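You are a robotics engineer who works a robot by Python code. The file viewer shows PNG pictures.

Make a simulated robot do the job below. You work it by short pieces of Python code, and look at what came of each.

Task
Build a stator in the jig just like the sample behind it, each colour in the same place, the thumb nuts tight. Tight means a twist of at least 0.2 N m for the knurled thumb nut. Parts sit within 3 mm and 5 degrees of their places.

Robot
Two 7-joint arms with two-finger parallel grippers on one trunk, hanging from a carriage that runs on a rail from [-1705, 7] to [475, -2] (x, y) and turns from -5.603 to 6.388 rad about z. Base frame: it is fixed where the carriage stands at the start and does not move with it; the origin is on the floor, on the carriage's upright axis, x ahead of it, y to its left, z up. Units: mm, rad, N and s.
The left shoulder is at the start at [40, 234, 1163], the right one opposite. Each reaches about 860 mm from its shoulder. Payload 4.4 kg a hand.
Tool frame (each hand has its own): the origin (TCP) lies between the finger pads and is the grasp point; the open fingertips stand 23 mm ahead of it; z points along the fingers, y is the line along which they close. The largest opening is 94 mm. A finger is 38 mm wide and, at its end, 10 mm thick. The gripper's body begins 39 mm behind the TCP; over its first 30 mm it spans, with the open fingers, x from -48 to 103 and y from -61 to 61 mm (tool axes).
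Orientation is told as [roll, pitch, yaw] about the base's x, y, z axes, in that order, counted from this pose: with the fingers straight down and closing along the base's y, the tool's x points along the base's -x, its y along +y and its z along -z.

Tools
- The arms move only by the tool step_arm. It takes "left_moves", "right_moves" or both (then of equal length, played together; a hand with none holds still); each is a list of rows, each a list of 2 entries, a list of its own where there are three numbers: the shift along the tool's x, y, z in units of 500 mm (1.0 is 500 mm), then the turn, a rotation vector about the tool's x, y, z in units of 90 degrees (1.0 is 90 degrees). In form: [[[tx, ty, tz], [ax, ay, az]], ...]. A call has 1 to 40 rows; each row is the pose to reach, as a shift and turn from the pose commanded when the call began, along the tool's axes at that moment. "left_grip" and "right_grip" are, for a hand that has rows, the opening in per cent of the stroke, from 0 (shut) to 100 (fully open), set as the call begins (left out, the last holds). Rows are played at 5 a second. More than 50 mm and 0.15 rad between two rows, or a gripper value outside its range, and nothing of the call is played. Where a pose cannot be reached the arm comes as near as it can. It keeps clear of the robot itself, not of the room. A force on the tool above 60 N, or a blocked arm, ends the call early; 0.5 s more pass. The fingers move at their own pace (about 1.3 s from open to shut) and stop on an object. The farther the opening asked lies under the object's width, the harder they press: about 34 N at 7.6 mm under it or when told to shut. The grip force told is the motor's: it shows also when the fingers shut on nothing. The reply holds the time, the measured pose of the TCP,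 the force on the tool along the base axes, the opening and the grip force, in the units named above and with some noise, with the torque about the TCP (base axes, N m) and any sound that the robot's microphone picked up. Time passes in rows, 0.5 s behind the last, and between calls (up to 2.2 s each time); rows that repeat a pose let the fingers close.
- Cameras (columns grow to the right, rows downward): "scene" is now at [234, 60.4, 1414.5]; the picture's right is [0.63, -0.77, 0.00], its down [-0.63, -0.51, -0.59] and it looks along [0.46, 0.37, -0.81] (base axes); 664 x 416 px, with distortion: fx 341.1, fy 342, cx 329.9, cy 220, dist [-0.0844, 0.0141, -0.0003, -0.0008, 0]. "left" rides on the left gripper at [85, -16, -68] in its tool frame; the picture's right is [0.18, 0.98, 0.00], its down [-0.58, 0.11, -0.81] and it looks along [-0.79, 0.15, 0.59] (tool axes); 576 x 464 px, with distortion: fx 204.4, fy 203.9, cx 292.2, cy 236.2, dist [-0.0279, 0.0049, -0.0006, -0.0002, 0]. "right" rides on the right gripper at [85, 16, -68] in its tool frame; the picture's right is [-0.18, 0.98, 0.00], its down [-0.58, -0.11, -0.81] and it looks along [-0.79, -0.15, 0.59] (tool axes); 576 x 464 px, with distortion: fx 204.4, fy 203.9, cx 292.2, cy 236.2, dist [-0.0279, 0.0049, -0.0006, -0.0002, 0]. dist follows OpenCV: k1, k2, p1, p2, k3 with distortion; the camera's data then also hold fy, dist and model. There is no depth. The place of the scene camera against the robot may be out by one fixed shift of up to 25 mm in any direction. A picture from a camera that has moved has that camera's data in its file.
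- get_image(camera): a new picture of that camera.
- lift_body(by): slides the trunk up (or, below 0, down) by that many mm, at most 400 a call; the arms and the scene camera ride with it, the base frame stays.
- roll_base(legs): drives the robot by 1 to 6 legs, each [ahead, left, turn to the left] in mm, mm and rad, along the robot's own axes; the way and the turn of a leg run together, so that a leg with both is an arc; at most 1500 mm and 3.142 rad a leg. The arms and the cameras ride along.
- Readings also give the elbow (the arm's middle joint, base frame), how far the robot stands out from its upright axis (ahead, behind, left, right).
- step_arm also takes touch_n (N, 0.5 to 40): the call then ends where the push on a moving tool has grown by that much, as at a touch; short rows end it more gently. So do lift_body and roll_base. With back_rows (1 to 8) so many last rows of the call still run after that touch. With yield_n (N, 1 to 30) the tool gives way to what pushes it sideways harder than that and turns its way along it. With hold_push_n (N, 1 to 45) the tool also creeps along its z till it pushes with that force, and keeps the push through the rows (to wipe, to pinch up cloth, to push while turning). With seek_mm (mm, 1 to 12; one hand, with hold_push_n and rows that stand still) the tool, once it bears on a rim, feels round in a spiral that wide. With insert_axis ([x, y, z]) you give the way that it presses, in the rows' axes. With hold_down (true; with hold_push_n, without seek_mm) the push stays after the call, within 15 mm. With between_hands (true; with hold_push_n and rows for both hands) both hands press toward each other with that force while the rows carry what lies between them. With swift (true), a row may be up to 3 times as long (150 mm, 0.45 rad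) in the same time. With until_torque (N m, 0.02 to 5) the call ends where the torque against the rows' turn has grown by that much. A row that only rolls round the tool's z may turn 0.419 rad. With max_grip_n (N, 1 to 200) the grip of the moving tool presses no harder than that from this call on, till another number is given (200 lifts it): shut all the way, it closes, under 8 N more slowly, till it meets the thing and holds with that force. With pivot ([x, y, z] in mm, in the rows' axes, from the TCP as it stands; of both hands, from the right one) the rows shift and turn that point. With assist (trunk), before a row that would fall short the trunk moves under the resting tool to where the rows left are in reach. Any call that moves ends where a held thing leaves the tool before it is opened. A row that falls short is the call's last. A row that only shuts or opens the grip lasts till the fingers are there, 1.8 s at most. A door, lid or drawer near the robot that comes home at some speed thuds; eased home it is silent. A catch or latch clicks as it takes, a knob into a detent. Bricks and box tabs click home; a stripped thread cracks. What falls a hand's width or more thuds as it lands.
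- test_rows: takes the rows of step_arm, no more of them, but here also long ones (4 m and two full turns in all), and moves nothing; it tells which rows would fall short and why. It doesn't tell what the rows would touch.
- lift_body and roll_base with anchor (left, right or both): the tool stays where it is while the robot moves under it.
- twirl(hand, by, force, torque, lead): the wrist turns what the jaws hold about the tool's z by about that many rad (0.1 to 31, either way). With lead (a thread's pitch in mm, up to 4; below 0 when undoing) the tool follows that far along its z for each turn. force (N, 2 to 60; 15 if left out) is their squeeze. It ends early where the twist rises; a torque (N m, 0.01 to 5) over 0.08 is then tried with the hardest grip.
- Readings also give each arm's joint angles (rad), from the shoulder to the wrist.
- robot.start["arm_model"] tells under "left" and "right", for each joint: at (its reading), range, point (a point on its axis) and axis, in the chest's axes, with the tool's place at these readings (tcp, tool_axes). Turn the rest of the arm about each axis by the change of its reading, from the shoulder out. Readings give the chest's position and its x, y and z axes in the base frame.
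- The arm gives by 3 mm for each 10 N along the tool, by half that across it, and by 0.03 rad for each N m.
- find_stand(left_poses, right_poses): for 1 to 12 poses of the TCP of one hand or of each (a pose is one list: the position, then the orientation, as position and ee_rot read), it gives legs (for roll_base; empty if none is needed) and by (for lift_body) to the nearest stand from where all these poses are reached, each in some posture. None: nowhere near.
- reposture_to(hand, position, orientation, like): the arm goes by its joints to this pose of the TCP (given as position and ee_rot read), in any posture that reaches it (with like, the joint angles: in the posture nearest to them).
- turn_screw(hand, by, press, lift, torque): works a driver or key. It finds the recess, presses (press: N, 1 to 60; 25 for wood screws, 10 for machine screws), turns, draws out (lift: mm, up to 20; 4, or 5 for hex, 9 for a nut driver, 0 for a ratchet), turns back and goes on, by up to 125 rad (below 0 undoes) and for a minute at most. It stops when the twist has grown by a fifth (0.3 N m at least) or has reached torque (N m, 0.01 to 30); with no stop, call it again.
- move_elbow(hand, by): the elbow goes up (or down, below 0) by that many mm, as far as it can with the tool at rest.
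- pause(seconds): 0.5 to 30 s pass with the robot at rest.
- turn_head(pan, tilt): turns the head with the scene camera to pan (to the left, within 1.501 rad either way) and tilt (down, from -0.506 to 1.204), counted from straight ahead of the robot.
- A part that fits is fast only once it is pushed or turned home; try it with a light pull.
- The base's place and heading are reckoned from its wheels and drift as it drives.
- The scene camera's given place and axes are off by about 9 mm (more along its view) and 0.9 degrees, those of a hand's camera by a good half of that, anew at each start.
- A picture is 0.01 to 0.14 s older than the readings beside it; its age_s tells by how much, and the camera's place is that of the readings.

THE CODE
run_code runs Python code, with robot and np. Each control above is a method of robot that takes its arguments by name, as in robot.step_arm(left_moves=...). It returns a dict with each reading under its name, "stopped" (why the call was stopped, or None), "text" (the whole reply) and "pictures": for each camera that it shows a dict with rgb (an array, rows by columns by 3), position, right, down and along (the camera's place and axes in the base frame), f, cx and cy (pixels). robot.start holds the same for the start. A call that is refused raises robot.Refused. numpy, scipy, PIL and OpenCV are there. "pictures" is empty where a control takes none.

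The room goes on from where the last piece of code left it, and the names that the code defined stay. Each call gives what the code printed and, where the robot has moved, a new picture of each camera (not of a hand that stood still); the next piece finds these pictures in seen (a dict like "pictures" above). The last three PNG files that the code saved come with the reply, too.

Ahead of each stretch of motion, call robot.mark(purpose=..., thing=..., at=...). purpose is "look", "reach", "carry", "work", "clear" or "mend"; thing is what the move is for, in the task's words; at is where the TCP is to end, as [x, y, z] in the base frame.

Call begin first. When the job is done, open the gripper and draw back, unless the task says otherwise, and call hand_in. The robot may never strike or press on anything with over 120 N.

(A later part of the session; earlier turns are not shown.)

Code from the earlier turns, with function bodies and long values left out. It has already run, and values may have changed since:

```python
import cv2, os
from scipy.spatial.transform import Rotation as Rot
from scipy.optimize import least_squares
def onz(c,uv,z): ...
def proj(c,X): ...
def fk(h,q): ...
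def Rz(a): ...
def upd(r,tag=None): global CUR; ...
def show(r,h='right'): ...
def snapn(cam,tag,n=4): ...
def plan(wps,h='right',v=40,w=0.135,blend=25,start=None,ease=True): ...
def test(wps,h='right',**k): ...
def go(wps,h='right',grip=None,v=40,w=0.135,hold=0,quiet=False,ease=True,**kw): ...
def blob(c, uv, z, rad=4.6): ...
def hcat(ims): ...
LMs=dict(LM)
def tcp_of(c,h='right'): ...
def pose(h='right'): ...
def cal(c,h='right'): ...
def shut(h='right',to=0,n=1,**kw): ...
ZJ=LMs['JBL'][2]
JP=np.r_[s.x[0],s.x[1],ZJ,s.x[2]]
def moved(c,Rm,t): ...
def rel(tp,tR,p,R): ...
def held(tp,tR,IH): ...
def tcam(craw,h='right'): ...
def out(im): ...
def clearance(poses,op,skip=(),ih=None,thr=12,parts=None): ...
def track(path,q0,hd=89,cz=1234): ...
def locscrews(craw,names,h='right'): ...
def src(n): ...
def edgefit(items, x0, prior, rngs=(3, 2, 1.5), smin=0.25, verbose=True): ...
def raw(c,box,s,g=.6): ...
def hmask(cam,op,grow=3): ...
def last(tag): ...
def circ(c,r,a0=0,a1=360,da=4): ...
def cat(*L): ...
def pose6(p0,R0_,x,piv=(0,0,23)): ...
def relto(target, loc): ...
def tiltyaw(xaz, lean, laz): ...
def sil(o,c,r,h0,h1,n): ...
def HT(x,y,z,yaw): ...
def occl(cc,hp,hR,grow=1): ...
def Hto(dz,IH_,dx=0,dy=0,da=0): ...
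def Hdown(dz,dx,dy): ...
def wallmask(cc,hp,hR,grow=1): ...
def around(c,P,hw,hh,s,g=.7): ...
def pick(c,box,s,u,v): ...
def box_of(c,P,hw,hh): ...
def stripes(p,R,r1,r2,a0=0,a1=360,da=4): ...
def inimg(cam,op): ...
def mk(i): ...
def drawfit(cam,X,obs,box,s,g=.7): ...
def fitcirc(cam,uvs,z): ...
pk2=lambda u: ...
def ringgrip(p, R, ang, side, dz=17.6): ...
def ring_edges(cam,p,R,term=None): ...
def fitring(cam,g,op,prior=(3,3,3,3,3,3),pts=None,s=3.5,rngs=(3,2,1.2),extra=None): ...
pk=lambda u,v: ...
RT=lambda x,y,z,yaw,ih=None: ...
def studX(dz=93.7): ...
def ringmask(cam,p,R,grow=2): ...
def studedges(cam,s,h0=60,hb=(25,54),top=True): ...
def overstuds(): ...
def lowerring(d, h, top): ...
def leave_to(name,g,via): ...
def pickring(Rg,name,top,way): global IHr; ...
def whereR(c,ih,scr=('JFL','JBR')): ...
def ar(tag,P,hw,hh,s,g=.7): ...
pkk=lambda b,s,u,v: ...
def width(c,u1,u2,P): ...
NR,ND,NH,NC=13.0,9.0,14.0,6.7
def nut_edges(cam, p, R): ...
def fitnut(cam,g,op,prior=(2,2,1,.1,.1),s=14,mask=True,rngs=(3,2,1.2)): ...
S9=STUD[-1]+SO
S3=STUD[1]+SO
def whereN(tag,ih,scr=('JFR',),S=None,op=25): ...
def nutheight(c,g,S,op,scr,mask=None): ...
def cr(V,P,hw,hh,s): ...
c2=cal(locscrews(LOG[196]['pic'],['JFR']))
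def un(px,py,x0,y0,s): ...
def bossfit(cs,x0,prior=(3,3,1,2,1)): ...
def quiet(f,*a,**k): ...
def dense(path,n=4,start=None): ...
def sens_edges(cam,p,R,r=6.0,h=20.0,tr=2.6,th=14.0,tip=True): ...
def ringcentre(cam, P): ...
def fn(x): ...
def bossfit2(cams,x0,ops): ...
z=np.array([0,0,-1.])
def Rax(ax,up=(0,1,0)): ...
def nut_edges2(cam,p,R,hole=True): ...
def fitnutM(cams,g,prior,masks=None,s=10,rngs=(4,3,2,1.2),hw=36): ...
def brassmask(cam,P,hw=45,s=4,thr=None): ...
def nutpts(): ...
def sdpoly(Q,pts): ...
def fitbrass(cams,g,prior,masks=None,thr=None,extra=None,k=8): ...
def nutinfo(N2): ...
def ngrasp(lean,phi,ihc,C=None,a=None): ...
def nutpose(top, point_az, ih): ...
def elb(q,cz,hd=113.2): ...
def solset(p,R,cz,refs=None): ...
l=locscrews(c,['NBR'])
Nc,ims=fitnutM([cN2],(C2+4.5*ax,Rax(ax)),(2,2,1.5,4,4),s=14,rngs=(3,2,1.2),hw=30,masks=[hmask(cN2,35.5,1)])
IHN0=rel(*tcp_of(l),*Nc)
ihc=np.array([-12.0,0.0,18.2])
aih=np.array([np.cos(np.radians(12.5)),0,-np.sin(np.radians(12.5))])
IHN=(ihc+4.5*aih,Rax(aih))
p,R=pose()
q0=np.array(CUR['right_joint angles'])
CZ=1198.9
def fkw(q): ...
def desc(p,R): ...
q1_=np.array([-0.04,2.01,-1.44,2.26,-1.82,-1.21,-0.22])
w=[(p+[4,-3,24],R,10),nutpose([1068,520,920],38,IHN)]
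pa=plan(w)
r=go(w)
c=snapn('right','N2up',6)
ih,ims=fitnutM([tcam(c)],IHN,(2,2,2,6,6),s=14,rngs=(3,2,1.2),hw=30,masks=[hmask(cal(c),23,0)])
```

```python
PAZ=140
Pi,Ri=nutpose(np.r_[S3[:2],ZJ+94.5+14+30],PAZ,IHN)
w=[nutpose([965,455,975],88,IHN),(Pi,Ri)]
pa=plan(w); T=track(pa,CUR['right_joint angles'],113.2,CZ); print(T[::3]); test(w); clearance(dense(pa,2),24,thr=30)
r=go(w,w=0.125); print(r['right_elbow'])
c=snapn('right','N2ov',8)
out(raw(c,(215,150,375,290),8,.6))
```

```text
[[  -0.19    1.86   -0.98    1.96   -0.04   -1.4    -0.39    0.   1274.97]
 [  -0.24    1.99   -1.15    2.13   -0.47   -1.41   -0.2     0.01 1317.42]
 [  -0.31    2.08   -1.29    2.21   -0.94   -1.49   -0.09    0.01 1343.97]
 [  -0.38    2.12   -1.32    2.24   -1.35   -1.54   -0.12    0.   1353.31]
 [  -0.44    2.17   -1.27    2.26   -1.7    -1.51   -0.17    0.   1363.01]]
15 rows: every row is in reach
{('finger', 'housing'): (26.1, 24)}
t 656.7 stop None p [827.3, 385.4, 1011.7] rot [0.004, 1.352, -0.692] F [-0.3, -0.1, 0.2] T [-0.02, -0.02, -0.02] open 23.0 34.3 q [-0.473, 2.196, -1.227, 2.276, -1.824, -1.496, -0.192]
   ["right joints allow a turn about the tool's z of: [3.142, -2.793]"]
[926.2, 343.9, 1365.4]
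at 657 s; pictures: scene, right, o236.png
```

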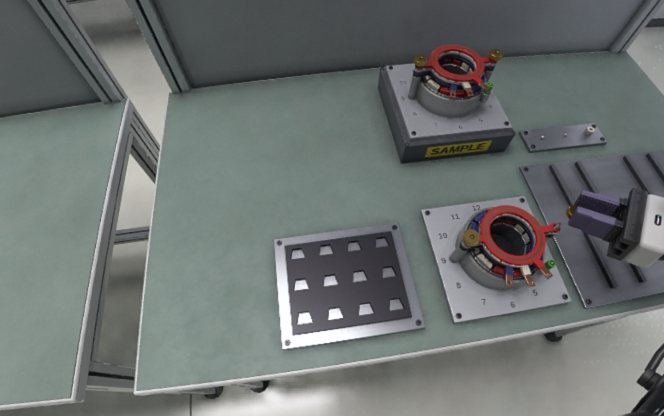

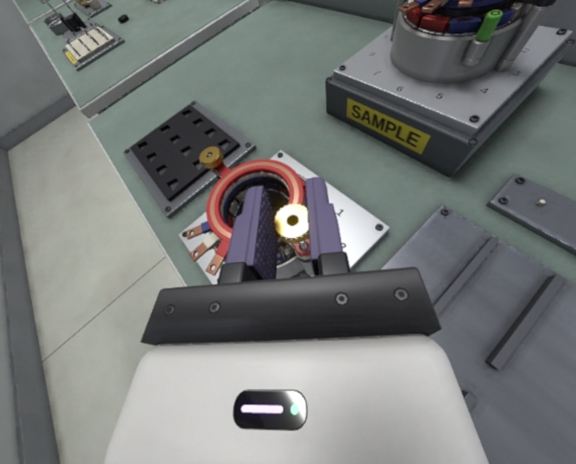

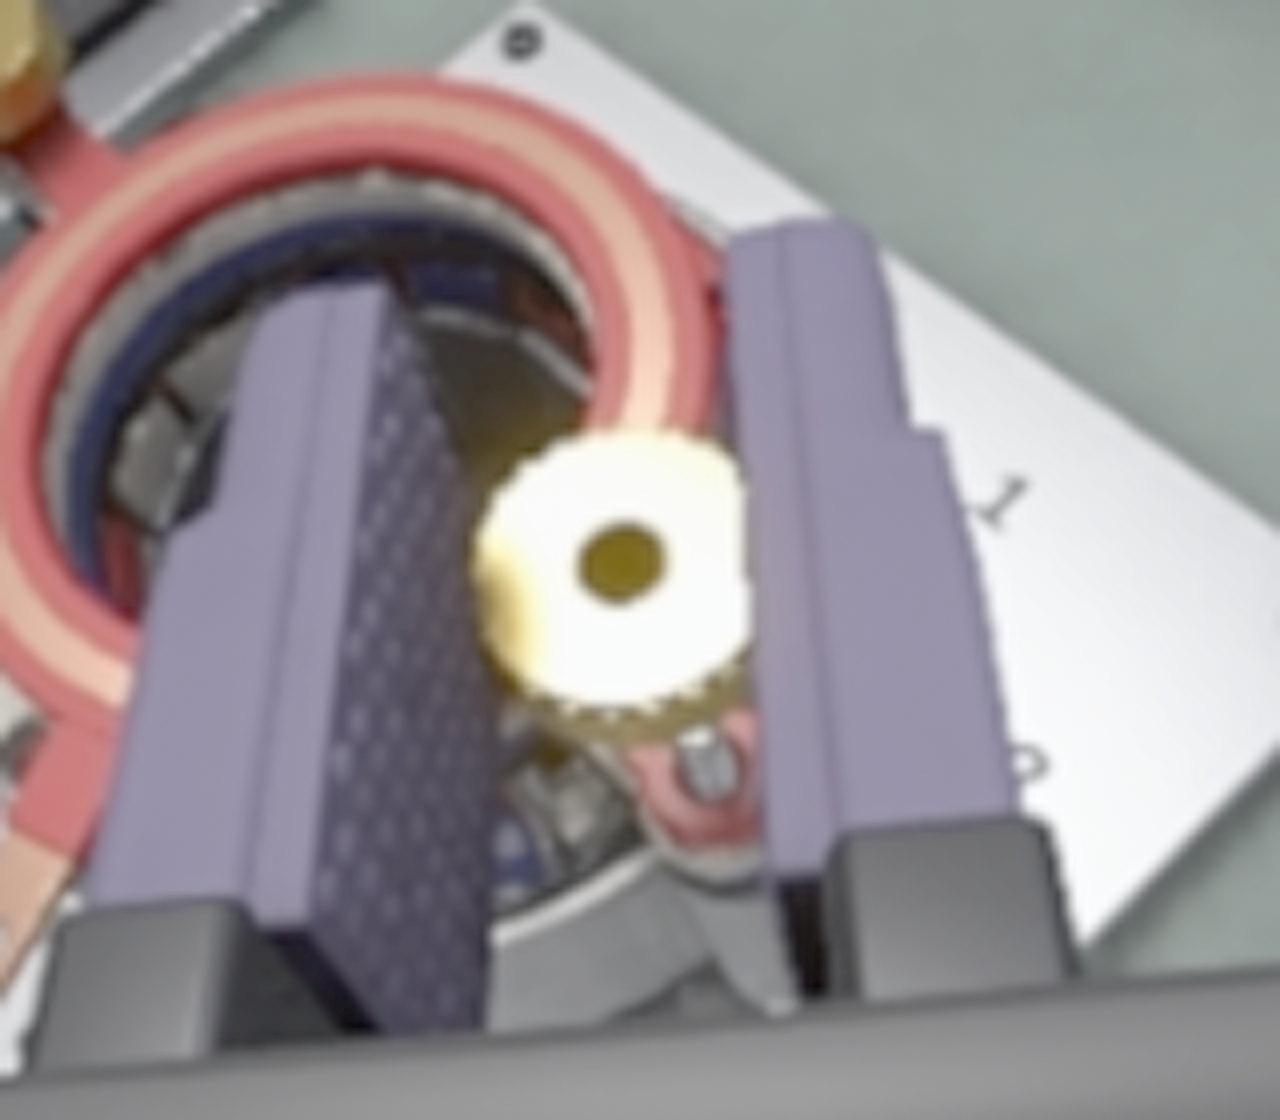

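```python
l=locscrews(c,['JBR','JBL']); cO=cal(l)
Rr,im2=fitring(cO,(JP[:3]+[-.5,-.2,81.3],Rz(JP[3])),23,prior=(2,2,1,.2,.2,.5),s=6); print('ring',Rr[0]-JP[:3])
cams=[cal(locscrews(last(t),['JFR'])) for t in ('Sov','Sin2','Srel')]+[c2]
def stud_edges(cam,x,r):
    o=np.array(cam['position']); az=np.degrees(np.arctan2(*(o[:2]-x[:2])[::-1]))
    return cat(sil(o,x[:2],r,ZJ+84,x[2]-1.5,5),circ(x[:3]-[0,0,.3],r-.2,az+110,az+251,28))
def studfit(cams,x0,masks):
    items=[(cam,(lambda x,cam=cam:stud_edges(cam,x,x[3])),m) for cam,m in zip(cams,masks)]
    x,obs=edgefit(items,x0,(2,2,2,.5),rngs=(2,1.5,1.2)); ims=[]
    for (cam,fn,m),o in zip(items,obs):
        u=proj(cam,x[:3]-[0,0,5]).round().astype(int); ims.append(drawfit(cam,fn(x)[0],o,(u[0]-16,u[1]-20,u[0]+16,u[1]+20),11))
    return x,hcat(ims)
xs,im=studfit(cams+[cO],np.r_[S3[:2],ZJ+94.5,2.9],[None]*5); out(im); print(xs[:3]-S3)
out(hcat([im2]))
```

```text
screws shift [-1.09  0.93  1.53] [ 0.01 -0.02  0.04  0.3 ]
edgefit [-0.91  0.93  0.13  0.07 -0.32 -0.29] n 175 med|r| 0.08
ring [-1.41  0.73 81.43]
screws shift [-0.22  0.25 -0.09] [0.02 0.  ]
screws shift [ 0.14  0.05 -0.07] [-0.    0.01]
screws shift [-0.24 -0.5   0.31] [-0.02 -0.04]
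edgefit [814.1  396.67 955.96   2.94] n 70 med|r| 0.32
[-0.59  0.23 94.24]
at 657 s; pictures: o237.png, o238.png
```

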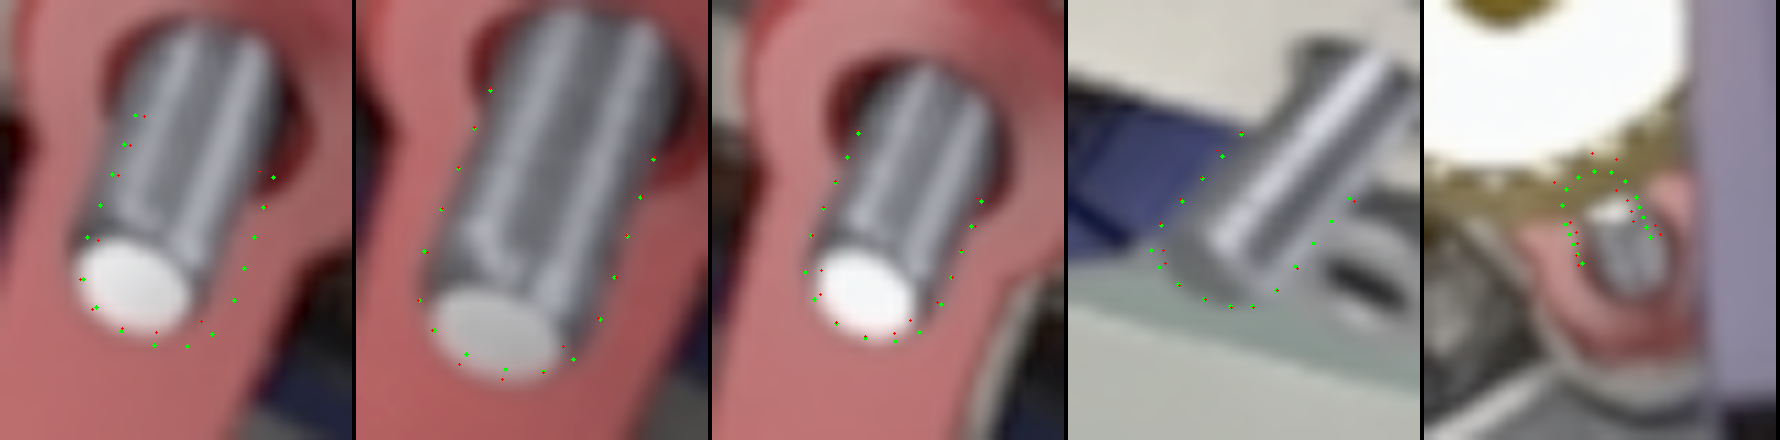

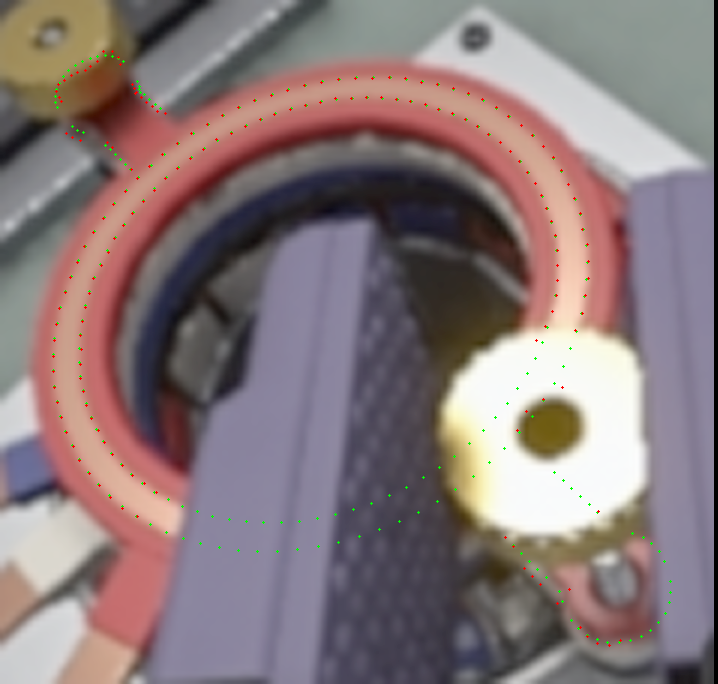

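```python
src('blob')
def loc6(craw,names,rp=0.25,tp_=2.0,show_=True):
    c_=cal(craw); ob={n:blob(c_,proj(c_,LMs[n]),LMs[n][2])[0] for n in names}; o=np.array(craw['position'])
    def mv(x): Rm=Rot.from_rotvec(np.radians(x[3:])).as_matrix(); return moved(craw,Rm,o-Rm@o+x[:3])
    f=lambda x:np.r_[np.concatenate([(proj(cal(mv(x)),LMs[n])-ob[n])/0.3 for n in ob]),x[:3]/tp_,x[3:]/rp]
    s=least_squares(f,np.zeros(6),loss='soft_l1'); print('loc6',s.x,{n:np.round(s.fun[2*i:2*i+2]*.3,2).tolist() for i,n in enumerate(ob)}); return mv(s.x)
for n,P in LMs.items():
    u=proj(cal(c),P); print(n,np.round(P,1),np.round(u))
```

```text
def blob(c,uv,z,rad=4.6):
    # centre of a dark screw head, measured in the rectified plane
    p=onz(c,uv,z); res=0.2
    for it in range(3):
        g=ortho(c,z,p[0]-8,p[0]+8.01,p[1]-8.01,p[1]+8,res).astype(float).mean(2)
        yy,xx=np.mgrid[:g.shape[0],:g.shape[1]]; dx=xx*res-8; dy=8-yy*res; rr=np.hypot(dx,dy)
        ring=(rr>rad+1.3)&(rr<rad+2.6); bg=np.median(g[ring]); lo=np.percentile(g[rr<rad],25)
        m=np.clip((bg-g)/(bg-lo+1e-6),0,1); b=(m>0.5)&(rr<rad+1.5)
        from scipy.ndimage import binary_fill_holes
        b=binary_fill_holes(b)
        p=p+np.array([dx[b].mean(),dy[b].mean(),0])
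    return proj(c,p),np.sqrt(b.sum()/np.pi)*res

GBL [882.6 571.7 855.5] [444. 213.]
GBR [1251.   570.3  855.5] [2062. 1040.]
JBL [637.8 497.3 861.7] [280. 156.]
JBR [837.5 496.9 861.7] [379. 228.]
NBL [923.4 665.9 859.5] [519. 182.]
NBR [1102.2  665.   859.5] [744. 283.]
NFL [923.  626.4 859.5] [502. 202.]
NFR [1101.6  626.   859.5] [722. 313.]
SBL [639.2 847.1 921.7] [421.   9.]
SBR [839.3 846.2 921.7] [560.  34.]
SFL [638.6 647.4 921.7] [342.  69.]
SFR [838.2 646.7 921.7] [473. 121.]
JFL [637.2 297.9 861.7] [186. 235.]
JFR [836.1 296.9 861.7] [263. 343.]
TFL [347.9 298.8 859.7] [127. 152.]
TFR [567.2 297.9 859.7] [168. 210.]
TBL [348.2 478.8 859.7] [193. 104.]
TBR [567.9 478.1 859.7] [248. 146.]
at 657 s; pictures: none, as the robot has not moved
```

```python
l6=loc6(c,['JBR','JBL','JFL','GBL','NBL','NFL','SFL','SFR','TFR','TBR','TFL','TBL']); c6=cal(l6)
Rr,im2=fitring(c6,(JP[:3]+[-.5,-.2,81.3],Rz(JP[3])),23,prior=(2,2,.3,.2,.2,.5),s=6); print('ring',Rr[0]-JP[:3],'lug hole',Rr[0]+Rr[1]@[77.83,0,0]-S3)
# nut in hand: top face outline + hole + lower rim, on the three pictures of this grip
def nface(cam,p,R,rf,rh):
    o=R.T@(np.array(cam['position'])-p); az=np.degrees(np.arctan2(o[1],o[0]))
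    return cat(circ([0,0,0],rf,0,360,10),circ([0,0,0],rh,0,360,20),circ([0,0,-ND+.5],NR-.1,az-45,az+46,9))
def fitface(c,g,prior=(1.5,1,1.5,2,4,.3,.5),rf=12.6,rh=3.6,op=23):
    cam=tcam(c); P=lambda x:pose6(*g,np.r_[x[:5],0],piv=(0,0,0))
    def fn(x): X,T=nface(cam,*g,rf+x[5],rh+x[6]); p,R=P(x); return X@R.T+p,T@R.T
    x,obs=edgefit([(cam,fn,hmask(cal(c),op,0))],np.zeros(7),prior,rngs=(2,1.5,1.2)); p,R=P(x); u=proj(cam,p).round().astype(int)
    print('top',p,'axis',R[:,2],np.degrees(np.arcsin(-R[2,2])),'bottom',p-NH*R[:,2]); return (p,R),drawfit(cam,fn(x)[0],obs[0],(u[0]-24,u[1]-22,u[0]+24,u[1]+28),12)
F=[fitface(last(t),IHN) for t in ('N2grip','N2up','N2ov')]; out(hcat([f[1] for f in F]))
s_=seen['scene']; out(raw(s_,(535,180,625,250),16,.7))
```

```text
loc6 [ 1.45 -0.57 -1.93  0.    0.05  0.05] {'JBR': [-0.13, 0.03], 'JBL': [-0.07, 0.28], 'JFL': [0.2, 0.12], 'GBL': [0.07, -0.25], 'NBL': [-0.0, 0.32], 'NFL': [-0.03, -0.09], 'SFL': [0.1, -0.09], 'SFR': [-0.07, -0.08], 'TFR': [-0.22, 0.14], 'TBR': [0.18, -0.07], 'TFL': [-0.1, 0.04], 'TBL': [0.21, -0.23]}
edgefit [-0.69  1.15 -0.06  0.09 -0.32 -0.1 ] n 174 med|r| 0.09
ring [-1.18  0.96 81.24] lug hole [-0.79  1.52 81.69]
edgefit [-1.71 -0.53 -3.89  0.7   0.04  0.68  0.49] n 46 med|r| 0.11
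top [-11.03  -0.53  19.73] axis [ 0.98 -0.01 -0.22] 12.538895692258462 bottom [-24.7   -0.36  22.77]
edgefit [-0.77 -0.04 -1.24  0.15  0.28 -0.15  0.07] n 46 med|r| 0.11
top [-8.65 -0.04 18.25] axis [ 0.98 -0.   -0.22] 12.77705066634017 bottom [-22.3   -0.01  21.35]
edgefit [-0.44 -0.17 -0.64 -2.2   1.09 -0.05 -0.09] n 46 med|r| 0.11
top [-8.13 -0.17 17.79] axis [ 0.97  0.04 -0.23] 13.581981510649749 bottom [-21.73  -0.71  21.08]
at 657 s; pictures: o239.png, o240.png
```

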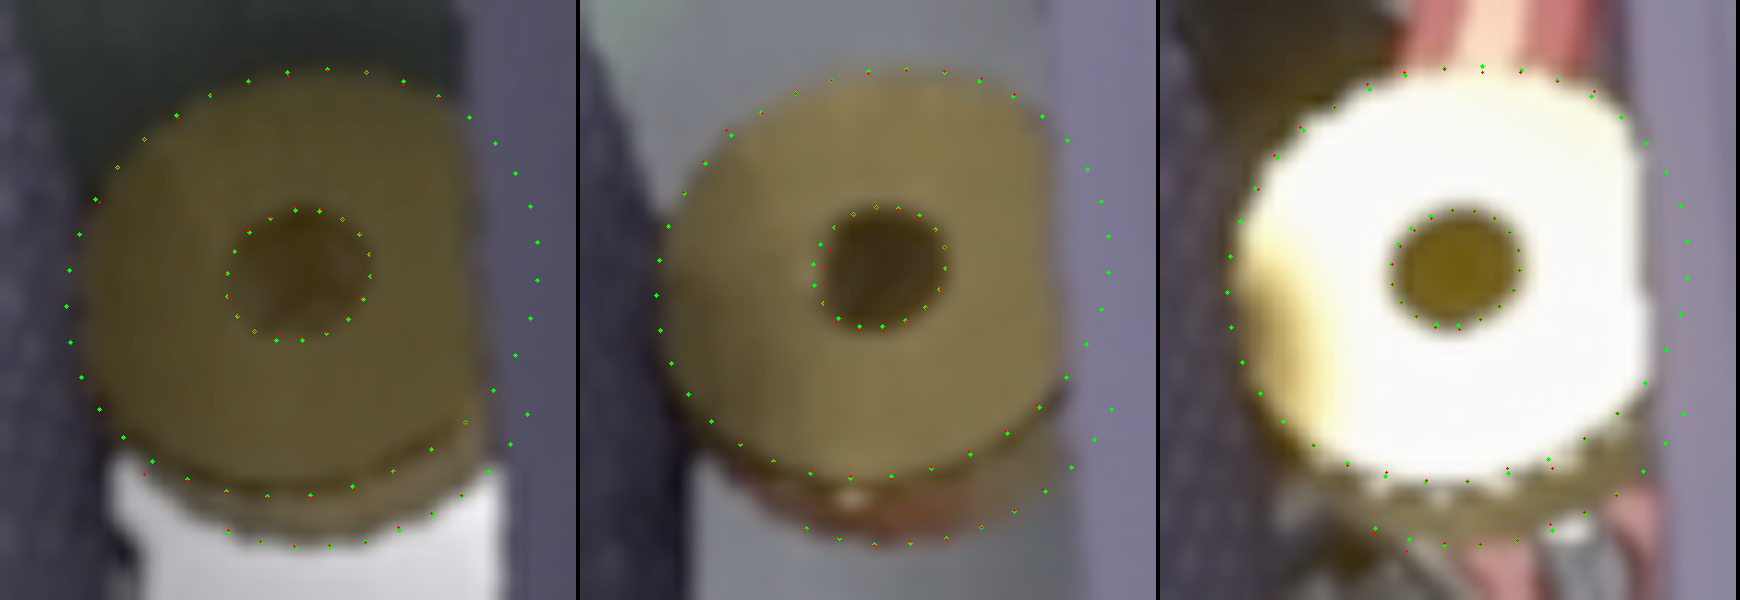

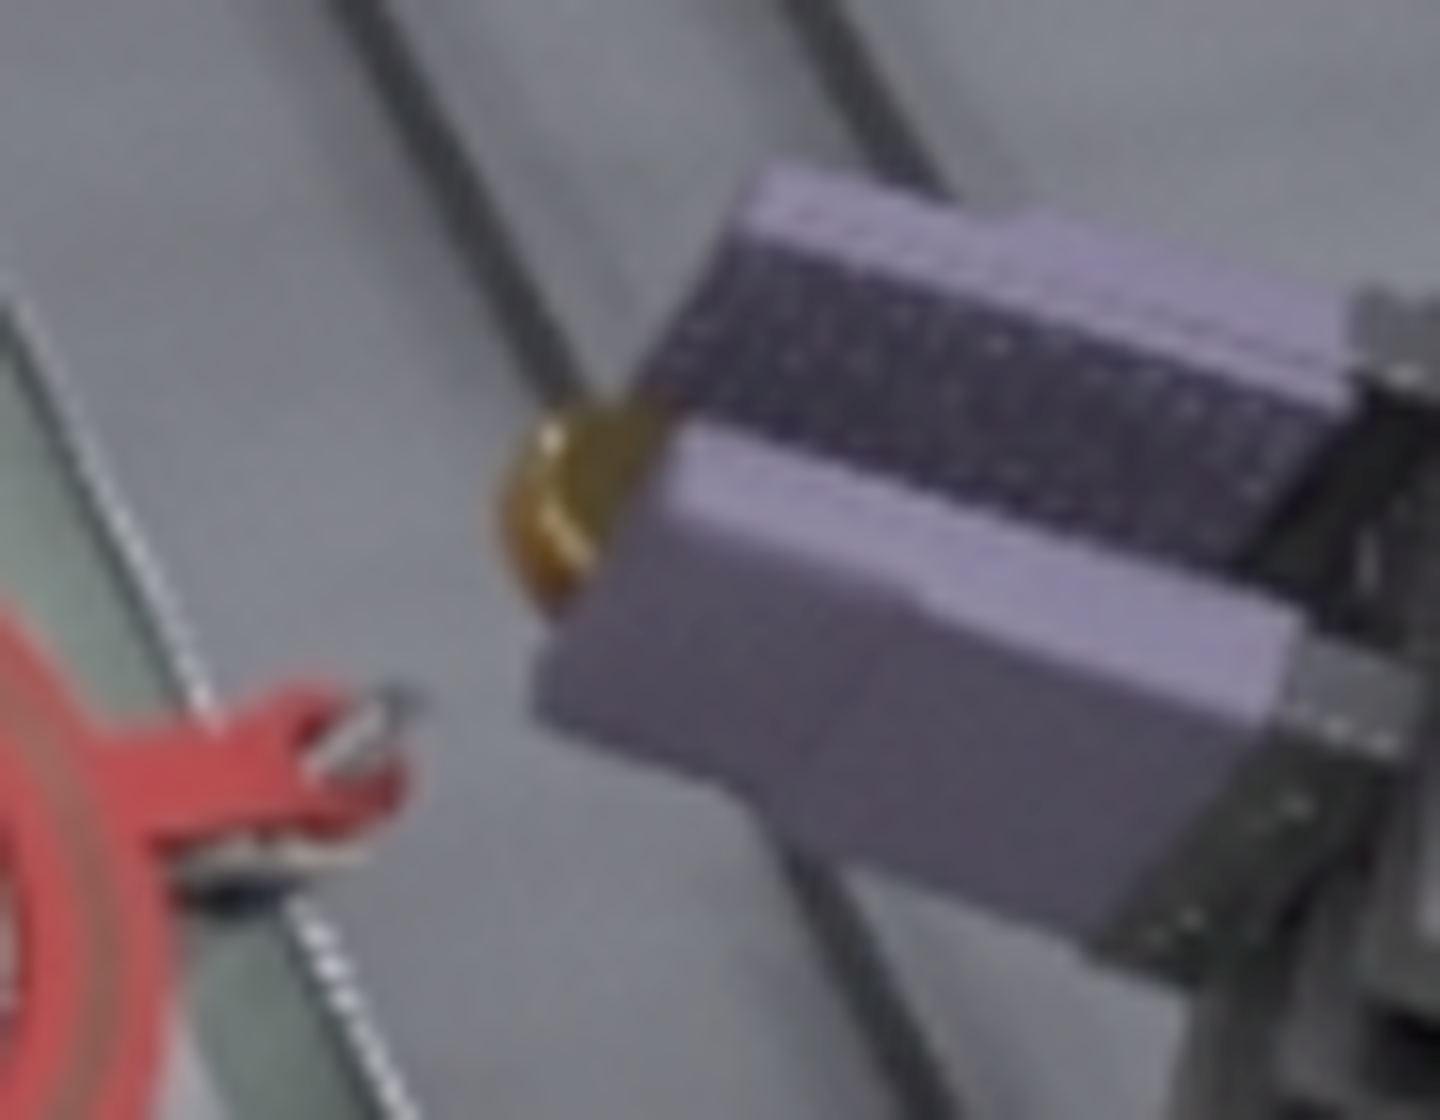

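```python
def overlay(cam,sets,box,s,g=.8):
    im=np.ascontiguousarray(raw(cam,box,s,g))
    for X,col in sets:
        for v in proj(cam,X): cv2.circle(im,tuple(((v-box[:2]+.5)*s).astype(int).tolist()),2,col,-1)
    return im
def studsets(cam,x):
    return [(circ(x,2.5,0,360,20)[0],(0,255,0)),(sil(np.array(cam['position']),x[:2],2.95,ZJ+81.3,x[2]-.5,8)[0],(0,255,255)),(circ([x[0],x[1],ZJ+81.3],2.95,0,360,20)[0],(0,0,255))]
ST=np.array([814.1,396.9,ZJ+94.3])
out(hcat([raw(c,(290,232,318,262),28,.8),overlay(c6,studsets(c6,ST),np.array((290,232,318,262)),28)]))
# the 9 o'clock stud through nut 1's bore, as a check of the frame
print('stud 9 tip seen at',onz(c6,un(50,35,*np.maximum(proj(cO,ring_edges(cO,*Rr)[0]@Rr[1].T+Rr[0]).min(0)-8,0).astype(int),6),ZJ+94.3)-S9)
```

```text
stud 9 tip seen at [-1.28  1.27 94.3 ]
at 657 s; pictures: o241.png
```

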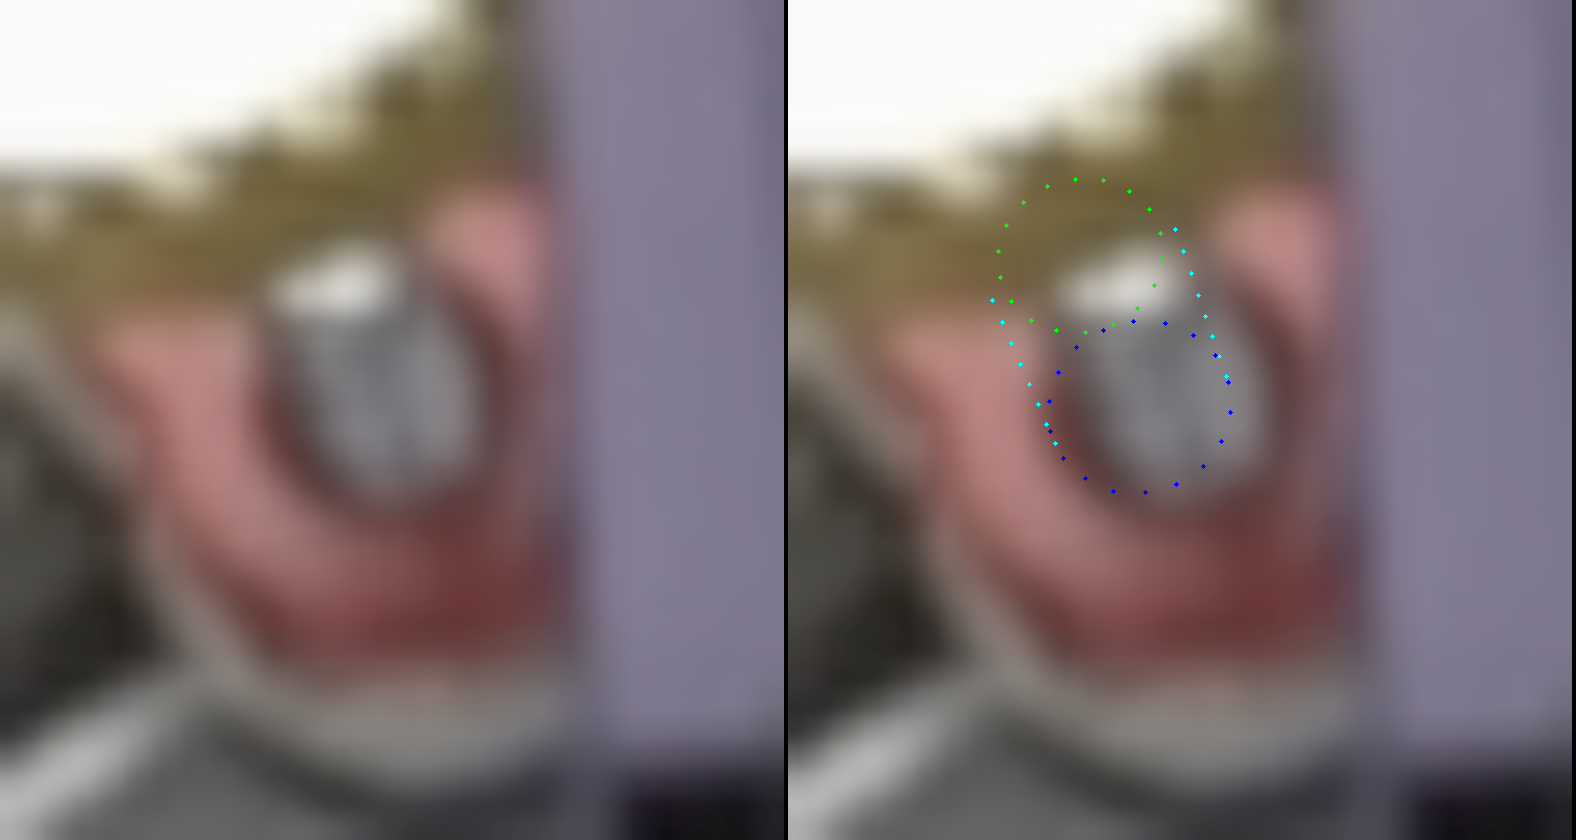

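```python
ST=np.array([814.4,397.75,ZJ+94.3])
aih=np.array([np.cos(np.radians(12.8)),0,-np.sin(np.radians(12.8))]); IHN=(np.array([-8.3,-0.05,17.9]),Rax(aih))
tl=tcp_of(l6); top,Rn=held(*tl,IHN); print('bottom-stud',top-NH*Rn[:,2]-ST,Rn[:,2])
tgt=nutpose(ST+[0,0,NH+3],PAZ,IHN); tp,tR=relto(tgt,tl); print(tp-pose()[0],np.degrees(Rot.from_matrix(tR@pose()[1].T).as_rotvec()))
clearance([nutpose(ST+[0,0,h],PAZ,IHN) for h in (17,5,1)],24,thr=12); clearance([nutpose(ST+[0,0,h],PAZ,IHN) for h in (5,)],38,thr=12)
r=go([(tp,tR,9)],hold=1)
LM6=['JBR','JBL','JFL','GBL','NBL','NFL','SFL','SFR','TFR','TBR','TFL','TBL']
def wherenut(tag,names=LM6):
    c=snapn('right',tag,8); l6=loc6(c,names); c6=cal(l6); tl=tcp_of(l6)
    Rr,_=quiet(fitring,c6,(JP[:3]+[-1.18,.96,81.24],Rz(JP[3])),23,prior=(2,2,.3,.2,.2,.5),s=6); print('ring drift',Rr[0]-JP[:3]-[-1.18,.96,81.24])
    ih,im=fitface(c,IHN,prior=(.3,.3,.3,1,2,.3,.5)); top,Rn=held(*tl,IHN); e=top-NH*Rn[:,2]-ST; print('bottom-stud',e,Rn[:,2]); out(hcat([im,raw(c,(225,160,365,290),6,.7)])); return c,l6,e
c,l6,e=wherenut('N2ov2')
```

```text
bottom-stud [ 2.28 -1.58 28.12] [ 0. -0.  1.]
[ -2.42   1.66 -25.03] [-0.25 -0.25 -0.17]
{('finger', 'housing'): (8.4, 2), ('finger', 'stack'): (2.2, 2)}
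{('finger', 'stack'): (6.2, 0)}
t 658.0 stop None p [825.2, 386.6, 986.3] rot [0.004, 1.353, -0.696] F [0.2, 0.0, 0.0] T [0.0, 0.0, 0.0] open 23.0 34.0 q [-0.482, 2.119, -1.185, 2.241, -1.815, -1.447, -0.22]
   ["right joints allow a turn about the tool's z of: [3.142, -2.793]"]
loc6 [ 1.55 -0.59 -0.26 -0.01  0.05  0.03] {'JBR': [0.01, -0.13], 'JBL': [-0.04, 0.19], 'JFL': [-0.3, 0.4], 'GBL': [-0.17, -0.3], 'NBL': [0.01, 0.27], 'NFL': [0.0, -0.06], 'SFL': [0.16, -0.01], 'SFR': [-0.0, -0.07], 'TFR': [0.05, 0.25], 'TBR': [0.3, -0.0], 'TFL': [0.01, -0.04], 'TBL': [0.07, -0.31]}
ring drift [-0.01 -0.13 -0.04]
edgefit [ 0.1  -0.03  0.07  2.14 -0.77 -0.03 -0.06] n 46 med|r| 0.16
top [-8.26 -0.08 17.79] axis [ 0.98 -0.04 -0.21] 12.024275541151956 bottom [-21.94   0.44  20.71]
bottom-stud [ 0.52 -0.75  3.19] [ 0. -0.  1.]
at 658 s; pictures: scene, right, o242.png
```

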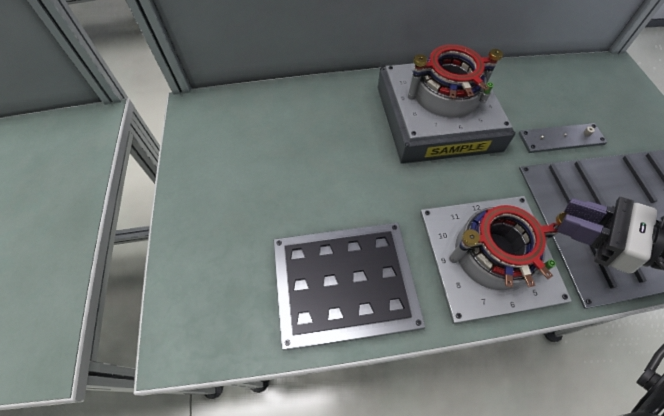

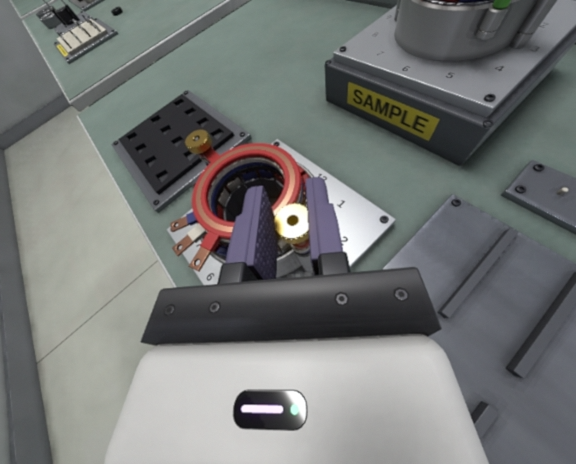

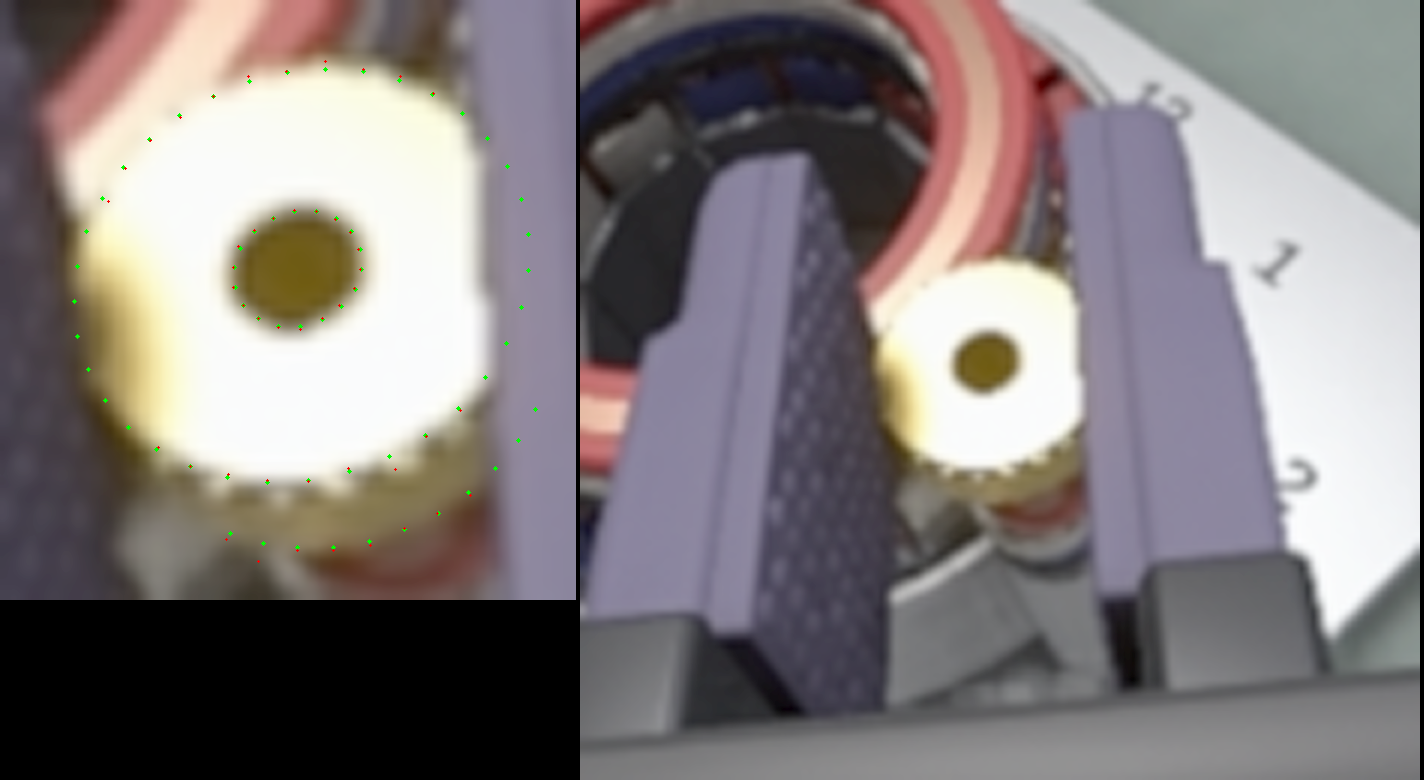

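```python
p,R=pose(); d=np.array([-0.55,0.7,0])
r=go([(p+d+1.2*z,R,1.0),(p+d+6*z,R,1.2),(p+d+13*z,R,1.8)],ease=False,touch_n=2.5)
c,l6,e=wherenut('N2on')
```

```text
t 659.8 stop stopped in row 7 (right hand): the force on the tool changed by as much as was asked; the commanded pose now lies on the row's line, as far along as the tool got p [825.3, 387.6, 982.5] rot [0.003, 1.35, -0.695] F [-0.7, 0.2, -0.6] T [0.01, 0.03, 0.0] open 23.0 33.7 q [-0.482, 2.107, -1.178, 2.236, -1.813, -1.435, -0.223]
   ["right joints allow a turn about the tool's z of: [3.142, -2.793]", "stopped in row 7 (right hand): the force on the tool changed by as much as was asked; the commanded pose now lies on the row's line, as far along as the tool got"]
loc6 [ 1.58 -0.36 -0.99 -0.   -0.02  0.06] {'JBR': [0.02, -0.15], 'JBL': [-0.09, 0.39], 'JFL': [-0.09, 0.31], 'GBL': [-0.21, -0.21], 'NBL': [-0.02, 0.28], 'NFL': [-0.03, -0.02], 'SFL': [0.22, -0.13], 'SFR': [0.05, -0.09], 'TFR': [-0.03, 0.09], 'TBR': [0.3, -0.12], 'TFL': [-0.03, 0.03], 'TBL': [0.09, -0.02]}
ring drift [-0.11 -0.1   0.06]
edgefit [ 0.16 -0.02  0.14  0.68 -1.08 -0.03 -0.08] n 46 med|r| 0.2
top [-8.2  -0.07 17.71] axis [ 0.98 -0.01 -0.2 ] 11.723468684747925 bottom [-21.91   0.1   20.55]
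bottom-stud [-0.51  0.21 -0.33] [ 0. -0.  1.]
at 660 s; pictures: scene, right, o243.png
```

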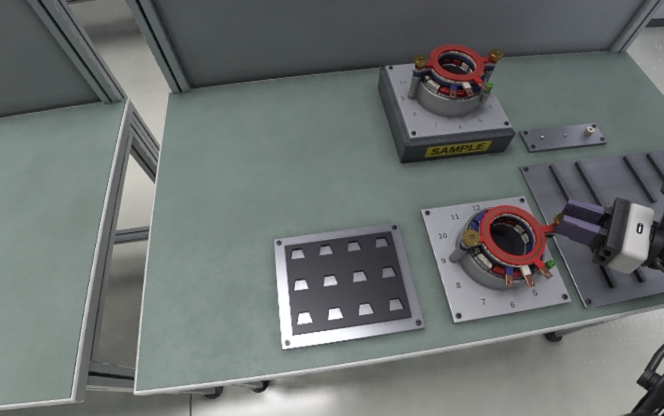

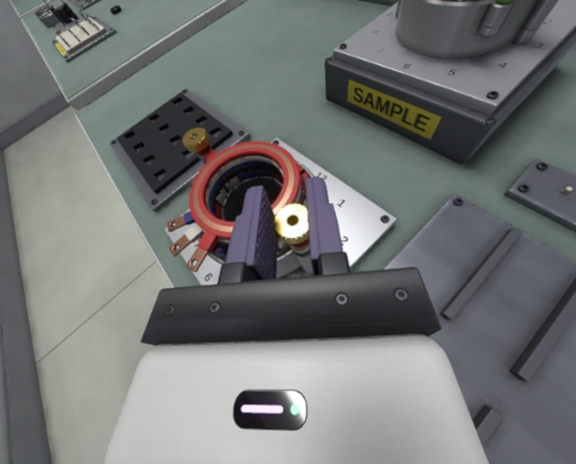

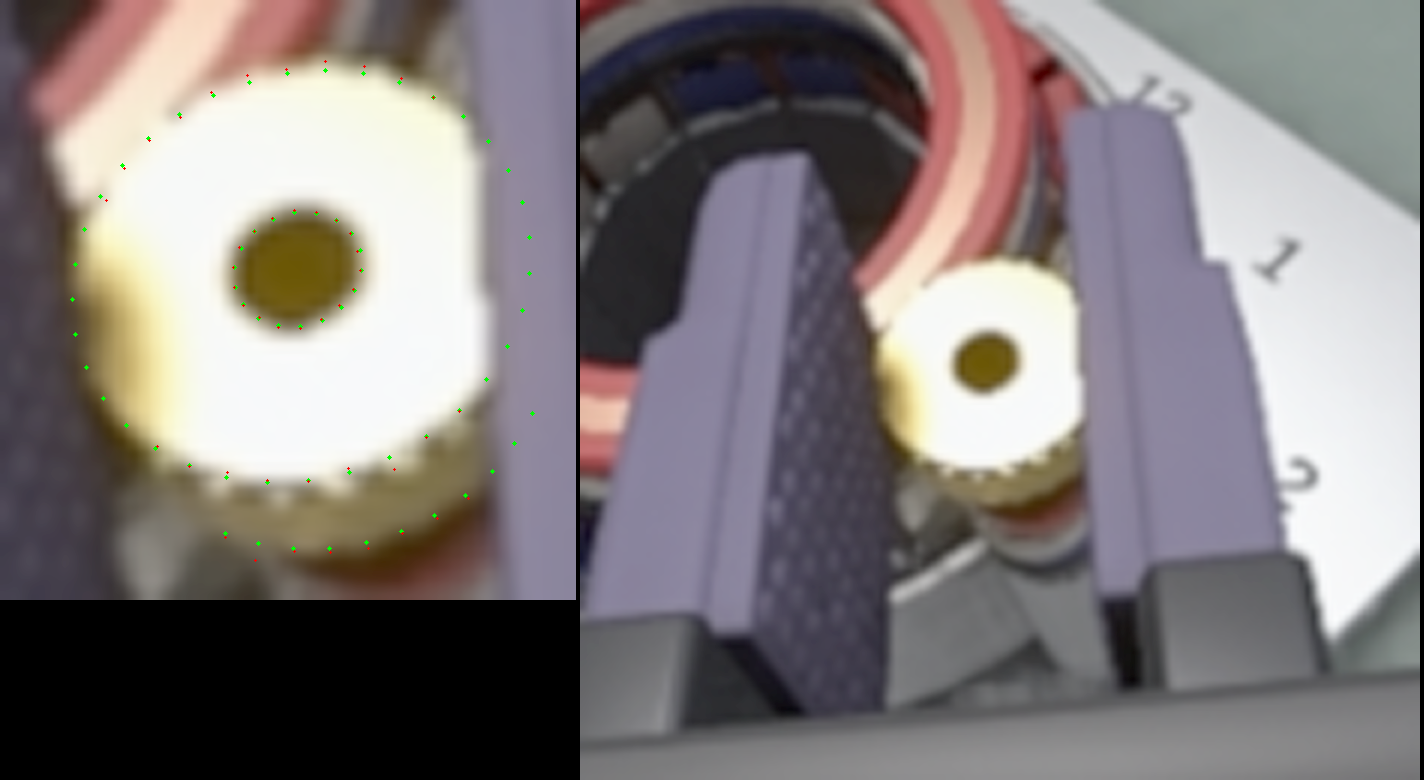

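```python
p,R=pose(); ia=R.T@z; print(ia)
r=upd(robot.step_arm(right_moves=[[[0,0,0],[0,0,0]]]*3,hold_push_n=7,seek_mm=2.5,insert_axis=[float(x) for x in ia])); show(r)
c,l6,e=wherenut('N2on2')
```

```text
[-0.98 -0.    0.22]
t 671.4 stop stopped in row 3 (right hand): it sank and bears again, or is held from two sides; the commanded pose is now the measured one p [827.4, 388.2, 972.7] rot [-0.057, 1.37, -0.755] F [-2.8, -2.3, 2.1] T [-0.03, 0.04, 0.04] open 23.0 33.9 q [-0.457, 2.066, -1.183, 2.21, -1.829, -1.424, -0.209]
   ["right joints allow a turn about the tool's z of: [3.142, -2.793]", 'the right tool went since the first touch: [1.5, 0.2, -0.2]', 'stopped in row 3 (right hand): it sank and bears again, or is held from two sides; the commanded pose is now the measured one']
loc6 [ 1.84 -0.55 -1.06 -0.04  0.01  0.06] {'JBR': [0.05, -0.13], 'JBL': [-0.37, -0.25], 'JFL': [0.05, 0.37], 'GBL': [-0.13, -0.21], 'NBL': [0.09, 0.29], 'NFL': [-0.18, 0.05], 'SFL': [0.31, -0.03], 'SFR': [0.01, -0.11], 'TFR': [-0.13, 0.25], 'TBR': [0.25, -0.0], 'TFL': [-0.09, 0.05], 'TBL': [0.27, -0.02]}
ring drift [ 0.66 -0.7   0.06]
edgefit [ 0.07 -0.14  0.13 -0.28 -0.21 -0.01 -0.02] n 44 med|r| 0.19
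top [-8.19 -0.19 17.8 ] axis [ 0.98  0.   -0.22] 12.585383014815784 bottom [-21.86  -0.25  20.86]
bottom-stud [ 1.36 -0.07 -8.58] [ 0.03 -0.01  1.  ]
at 671 s; pictures: scene, right, o244.png
```

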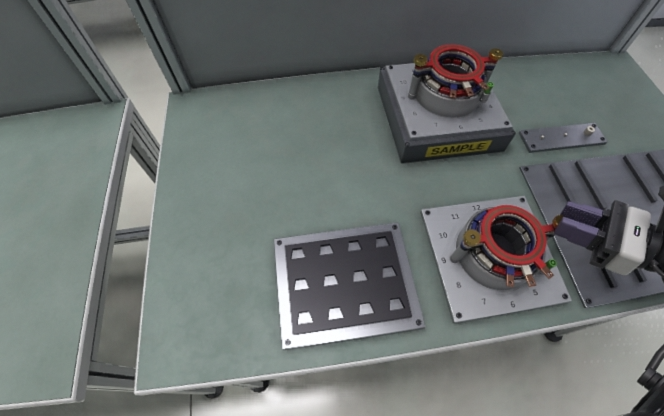

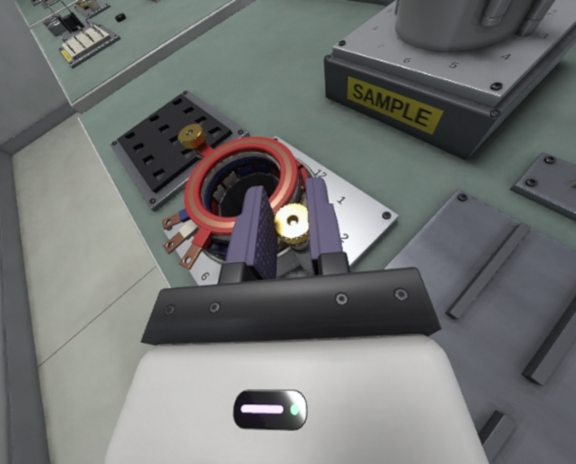

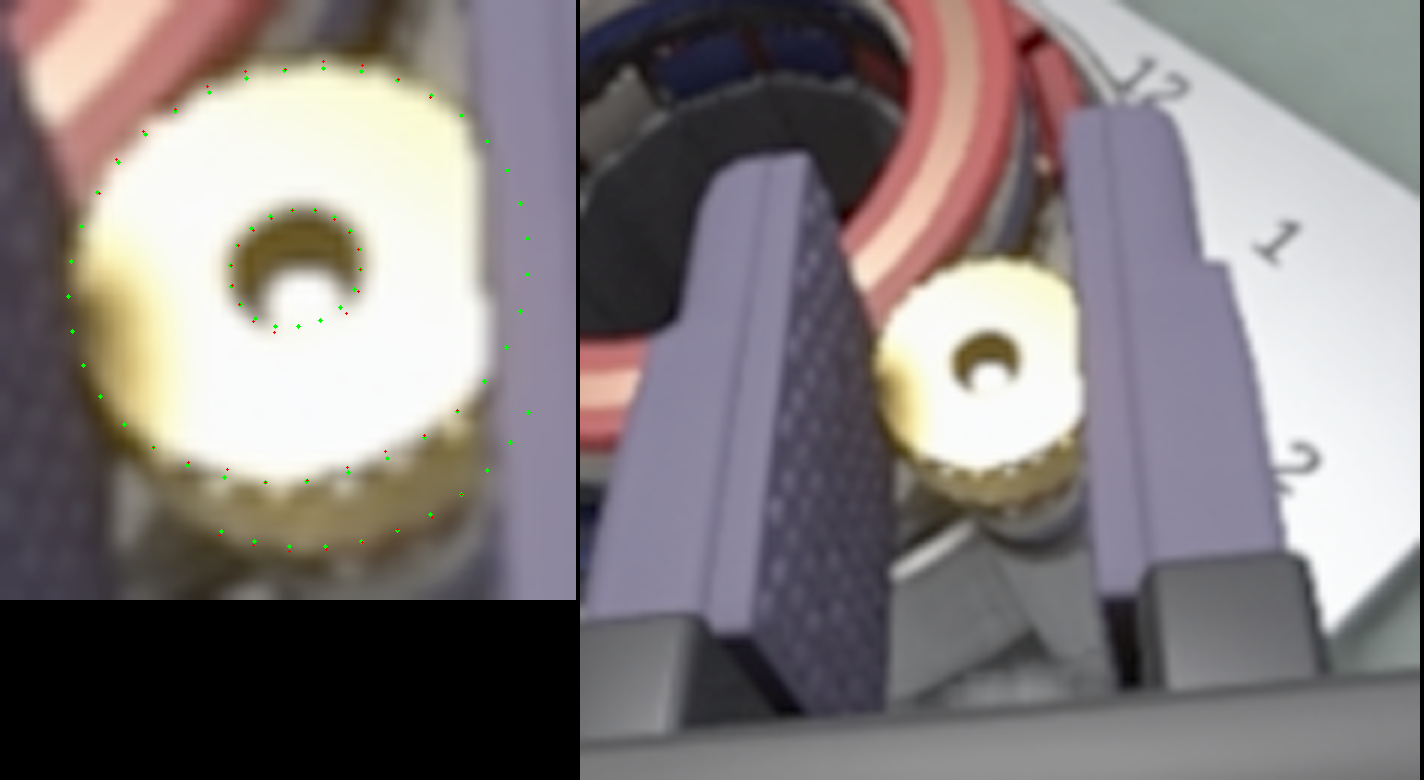

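```python
tl=tcp_of(l6); p,R=pose(); off=p-tl[0]; print('offset readings-loc',off)
NT=np.array([815.3,397.4,ZJ+99.7])     # nut top centre
def swing(lam,ihx,ihz,paz):
    R=tiltyaw(paz,lam,paz+180); return NT-R@np.array([ihx,0,ihz])+off*[1,1,1],R
w=[swing(62,-10,19.5,PAZ)+(8,),swing(35,-10,21,PAZ+3)+(14,),swing(12,-4,20,PAZ+8)+(14,),swing(0,0,18,PAZ+12)+(10,)]
pa=plan(w,w=0.12); T=track(pa,CUR['right_joint angles'],113.2,CZ); print(T); test(w,w=0.12); clearance([(a-off,A) for a,A in dense(pa,3)],40,thr=12)
print([np.round(A.T@(NT+off-a),1).tolist() for a,A in pa])
```

```text
offset readings-loc [-1.81  0.66  1.07]
[[  -0.46    2.08   -1.18    2.22   -1.82   -1.4    -0.21    0.   1335.73]
 [  -0.48    2.15   -1.18    2.26   -1.78   -1.34   -0.21    0.   1352.69]
 [  -0.5     2.22   -1.17    2.29   -1.74   -1.26   -0.2     0.01 1371.02]
 [  -0.53    2.29   -1.15    2.32   -1.7    -1.18   -0.18    0.01 1387.47]
 [  -0.56    2.36   -1.13    2.35   -1.66   -1.11   -0.16    0.01 1401.8 ]
 [  -0.59    2.44   -1.1     2.37   -1.63   -1.03   -0.14    0.01 1414.16]
 [  -0.62    2.52   -1.07    2.39   -1.6    -0.96   -0.11    0.01 1424.2 ]
 [  -0.6     2.57   -1.04    2.4    -1.6    -0.83   -0.07    0.01 1436.41]
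 [  -0.52    2.57   -1.      2.41   -1.62   -0.62   -0.04    0.03 1451.29]
 [  -0.46    2.57   -0.95    2.41   -1.65   -0.42    0.01    0.02 1460.26]
 [  -0.42    2.57   -0.89    2.41   -1.72   -0.25    0.1     0.04 1465.  ]
 [  -0.41    2.57   -0.83    2.41   -1.94   -0.09    0.35    0.31 1466.45]
 [  -0.26    2.43   -0.76    2.41   -1.46    0.25   -0.17    0.23 1454.63]
 [  -0.29    2.45   -0.74    2.41   -1.47    0.27   -0.15    0.   1455.58]]
14 rows: right hand would fall short: row 13, 14 (row 13: joint 2 at its end (1 is at the shoulder); short by 1.0 mm and 0.07 rad; another posture of the arm reaches the last pose; with assist the robot looks for a place from which the rows are in reach)
{('finger', 'stack'): (7.0, 0)}
[[-8.4, -0.7, 18.4], [-9.0, -0.4, 18.6], [-9.7, -0.1, 19.1], [-9.9, 0.0, 19.4], [-9.9, 0.0, 19.6], [-9.9, 0.0, 19.9], [-9.9, 0.0, 20.5], [-9.1, -0.0, 20.9], [-7.5, -0.0, 20.8], [-5.8, -0.0, 20.5], [-4.2, -0.0, 20.1], [-2.3, -0.0, 19.3], [-0.6, -0.0, 18.4], [-0.0, 0.0, 18.0]]
at 671 s; pictures: scene
```

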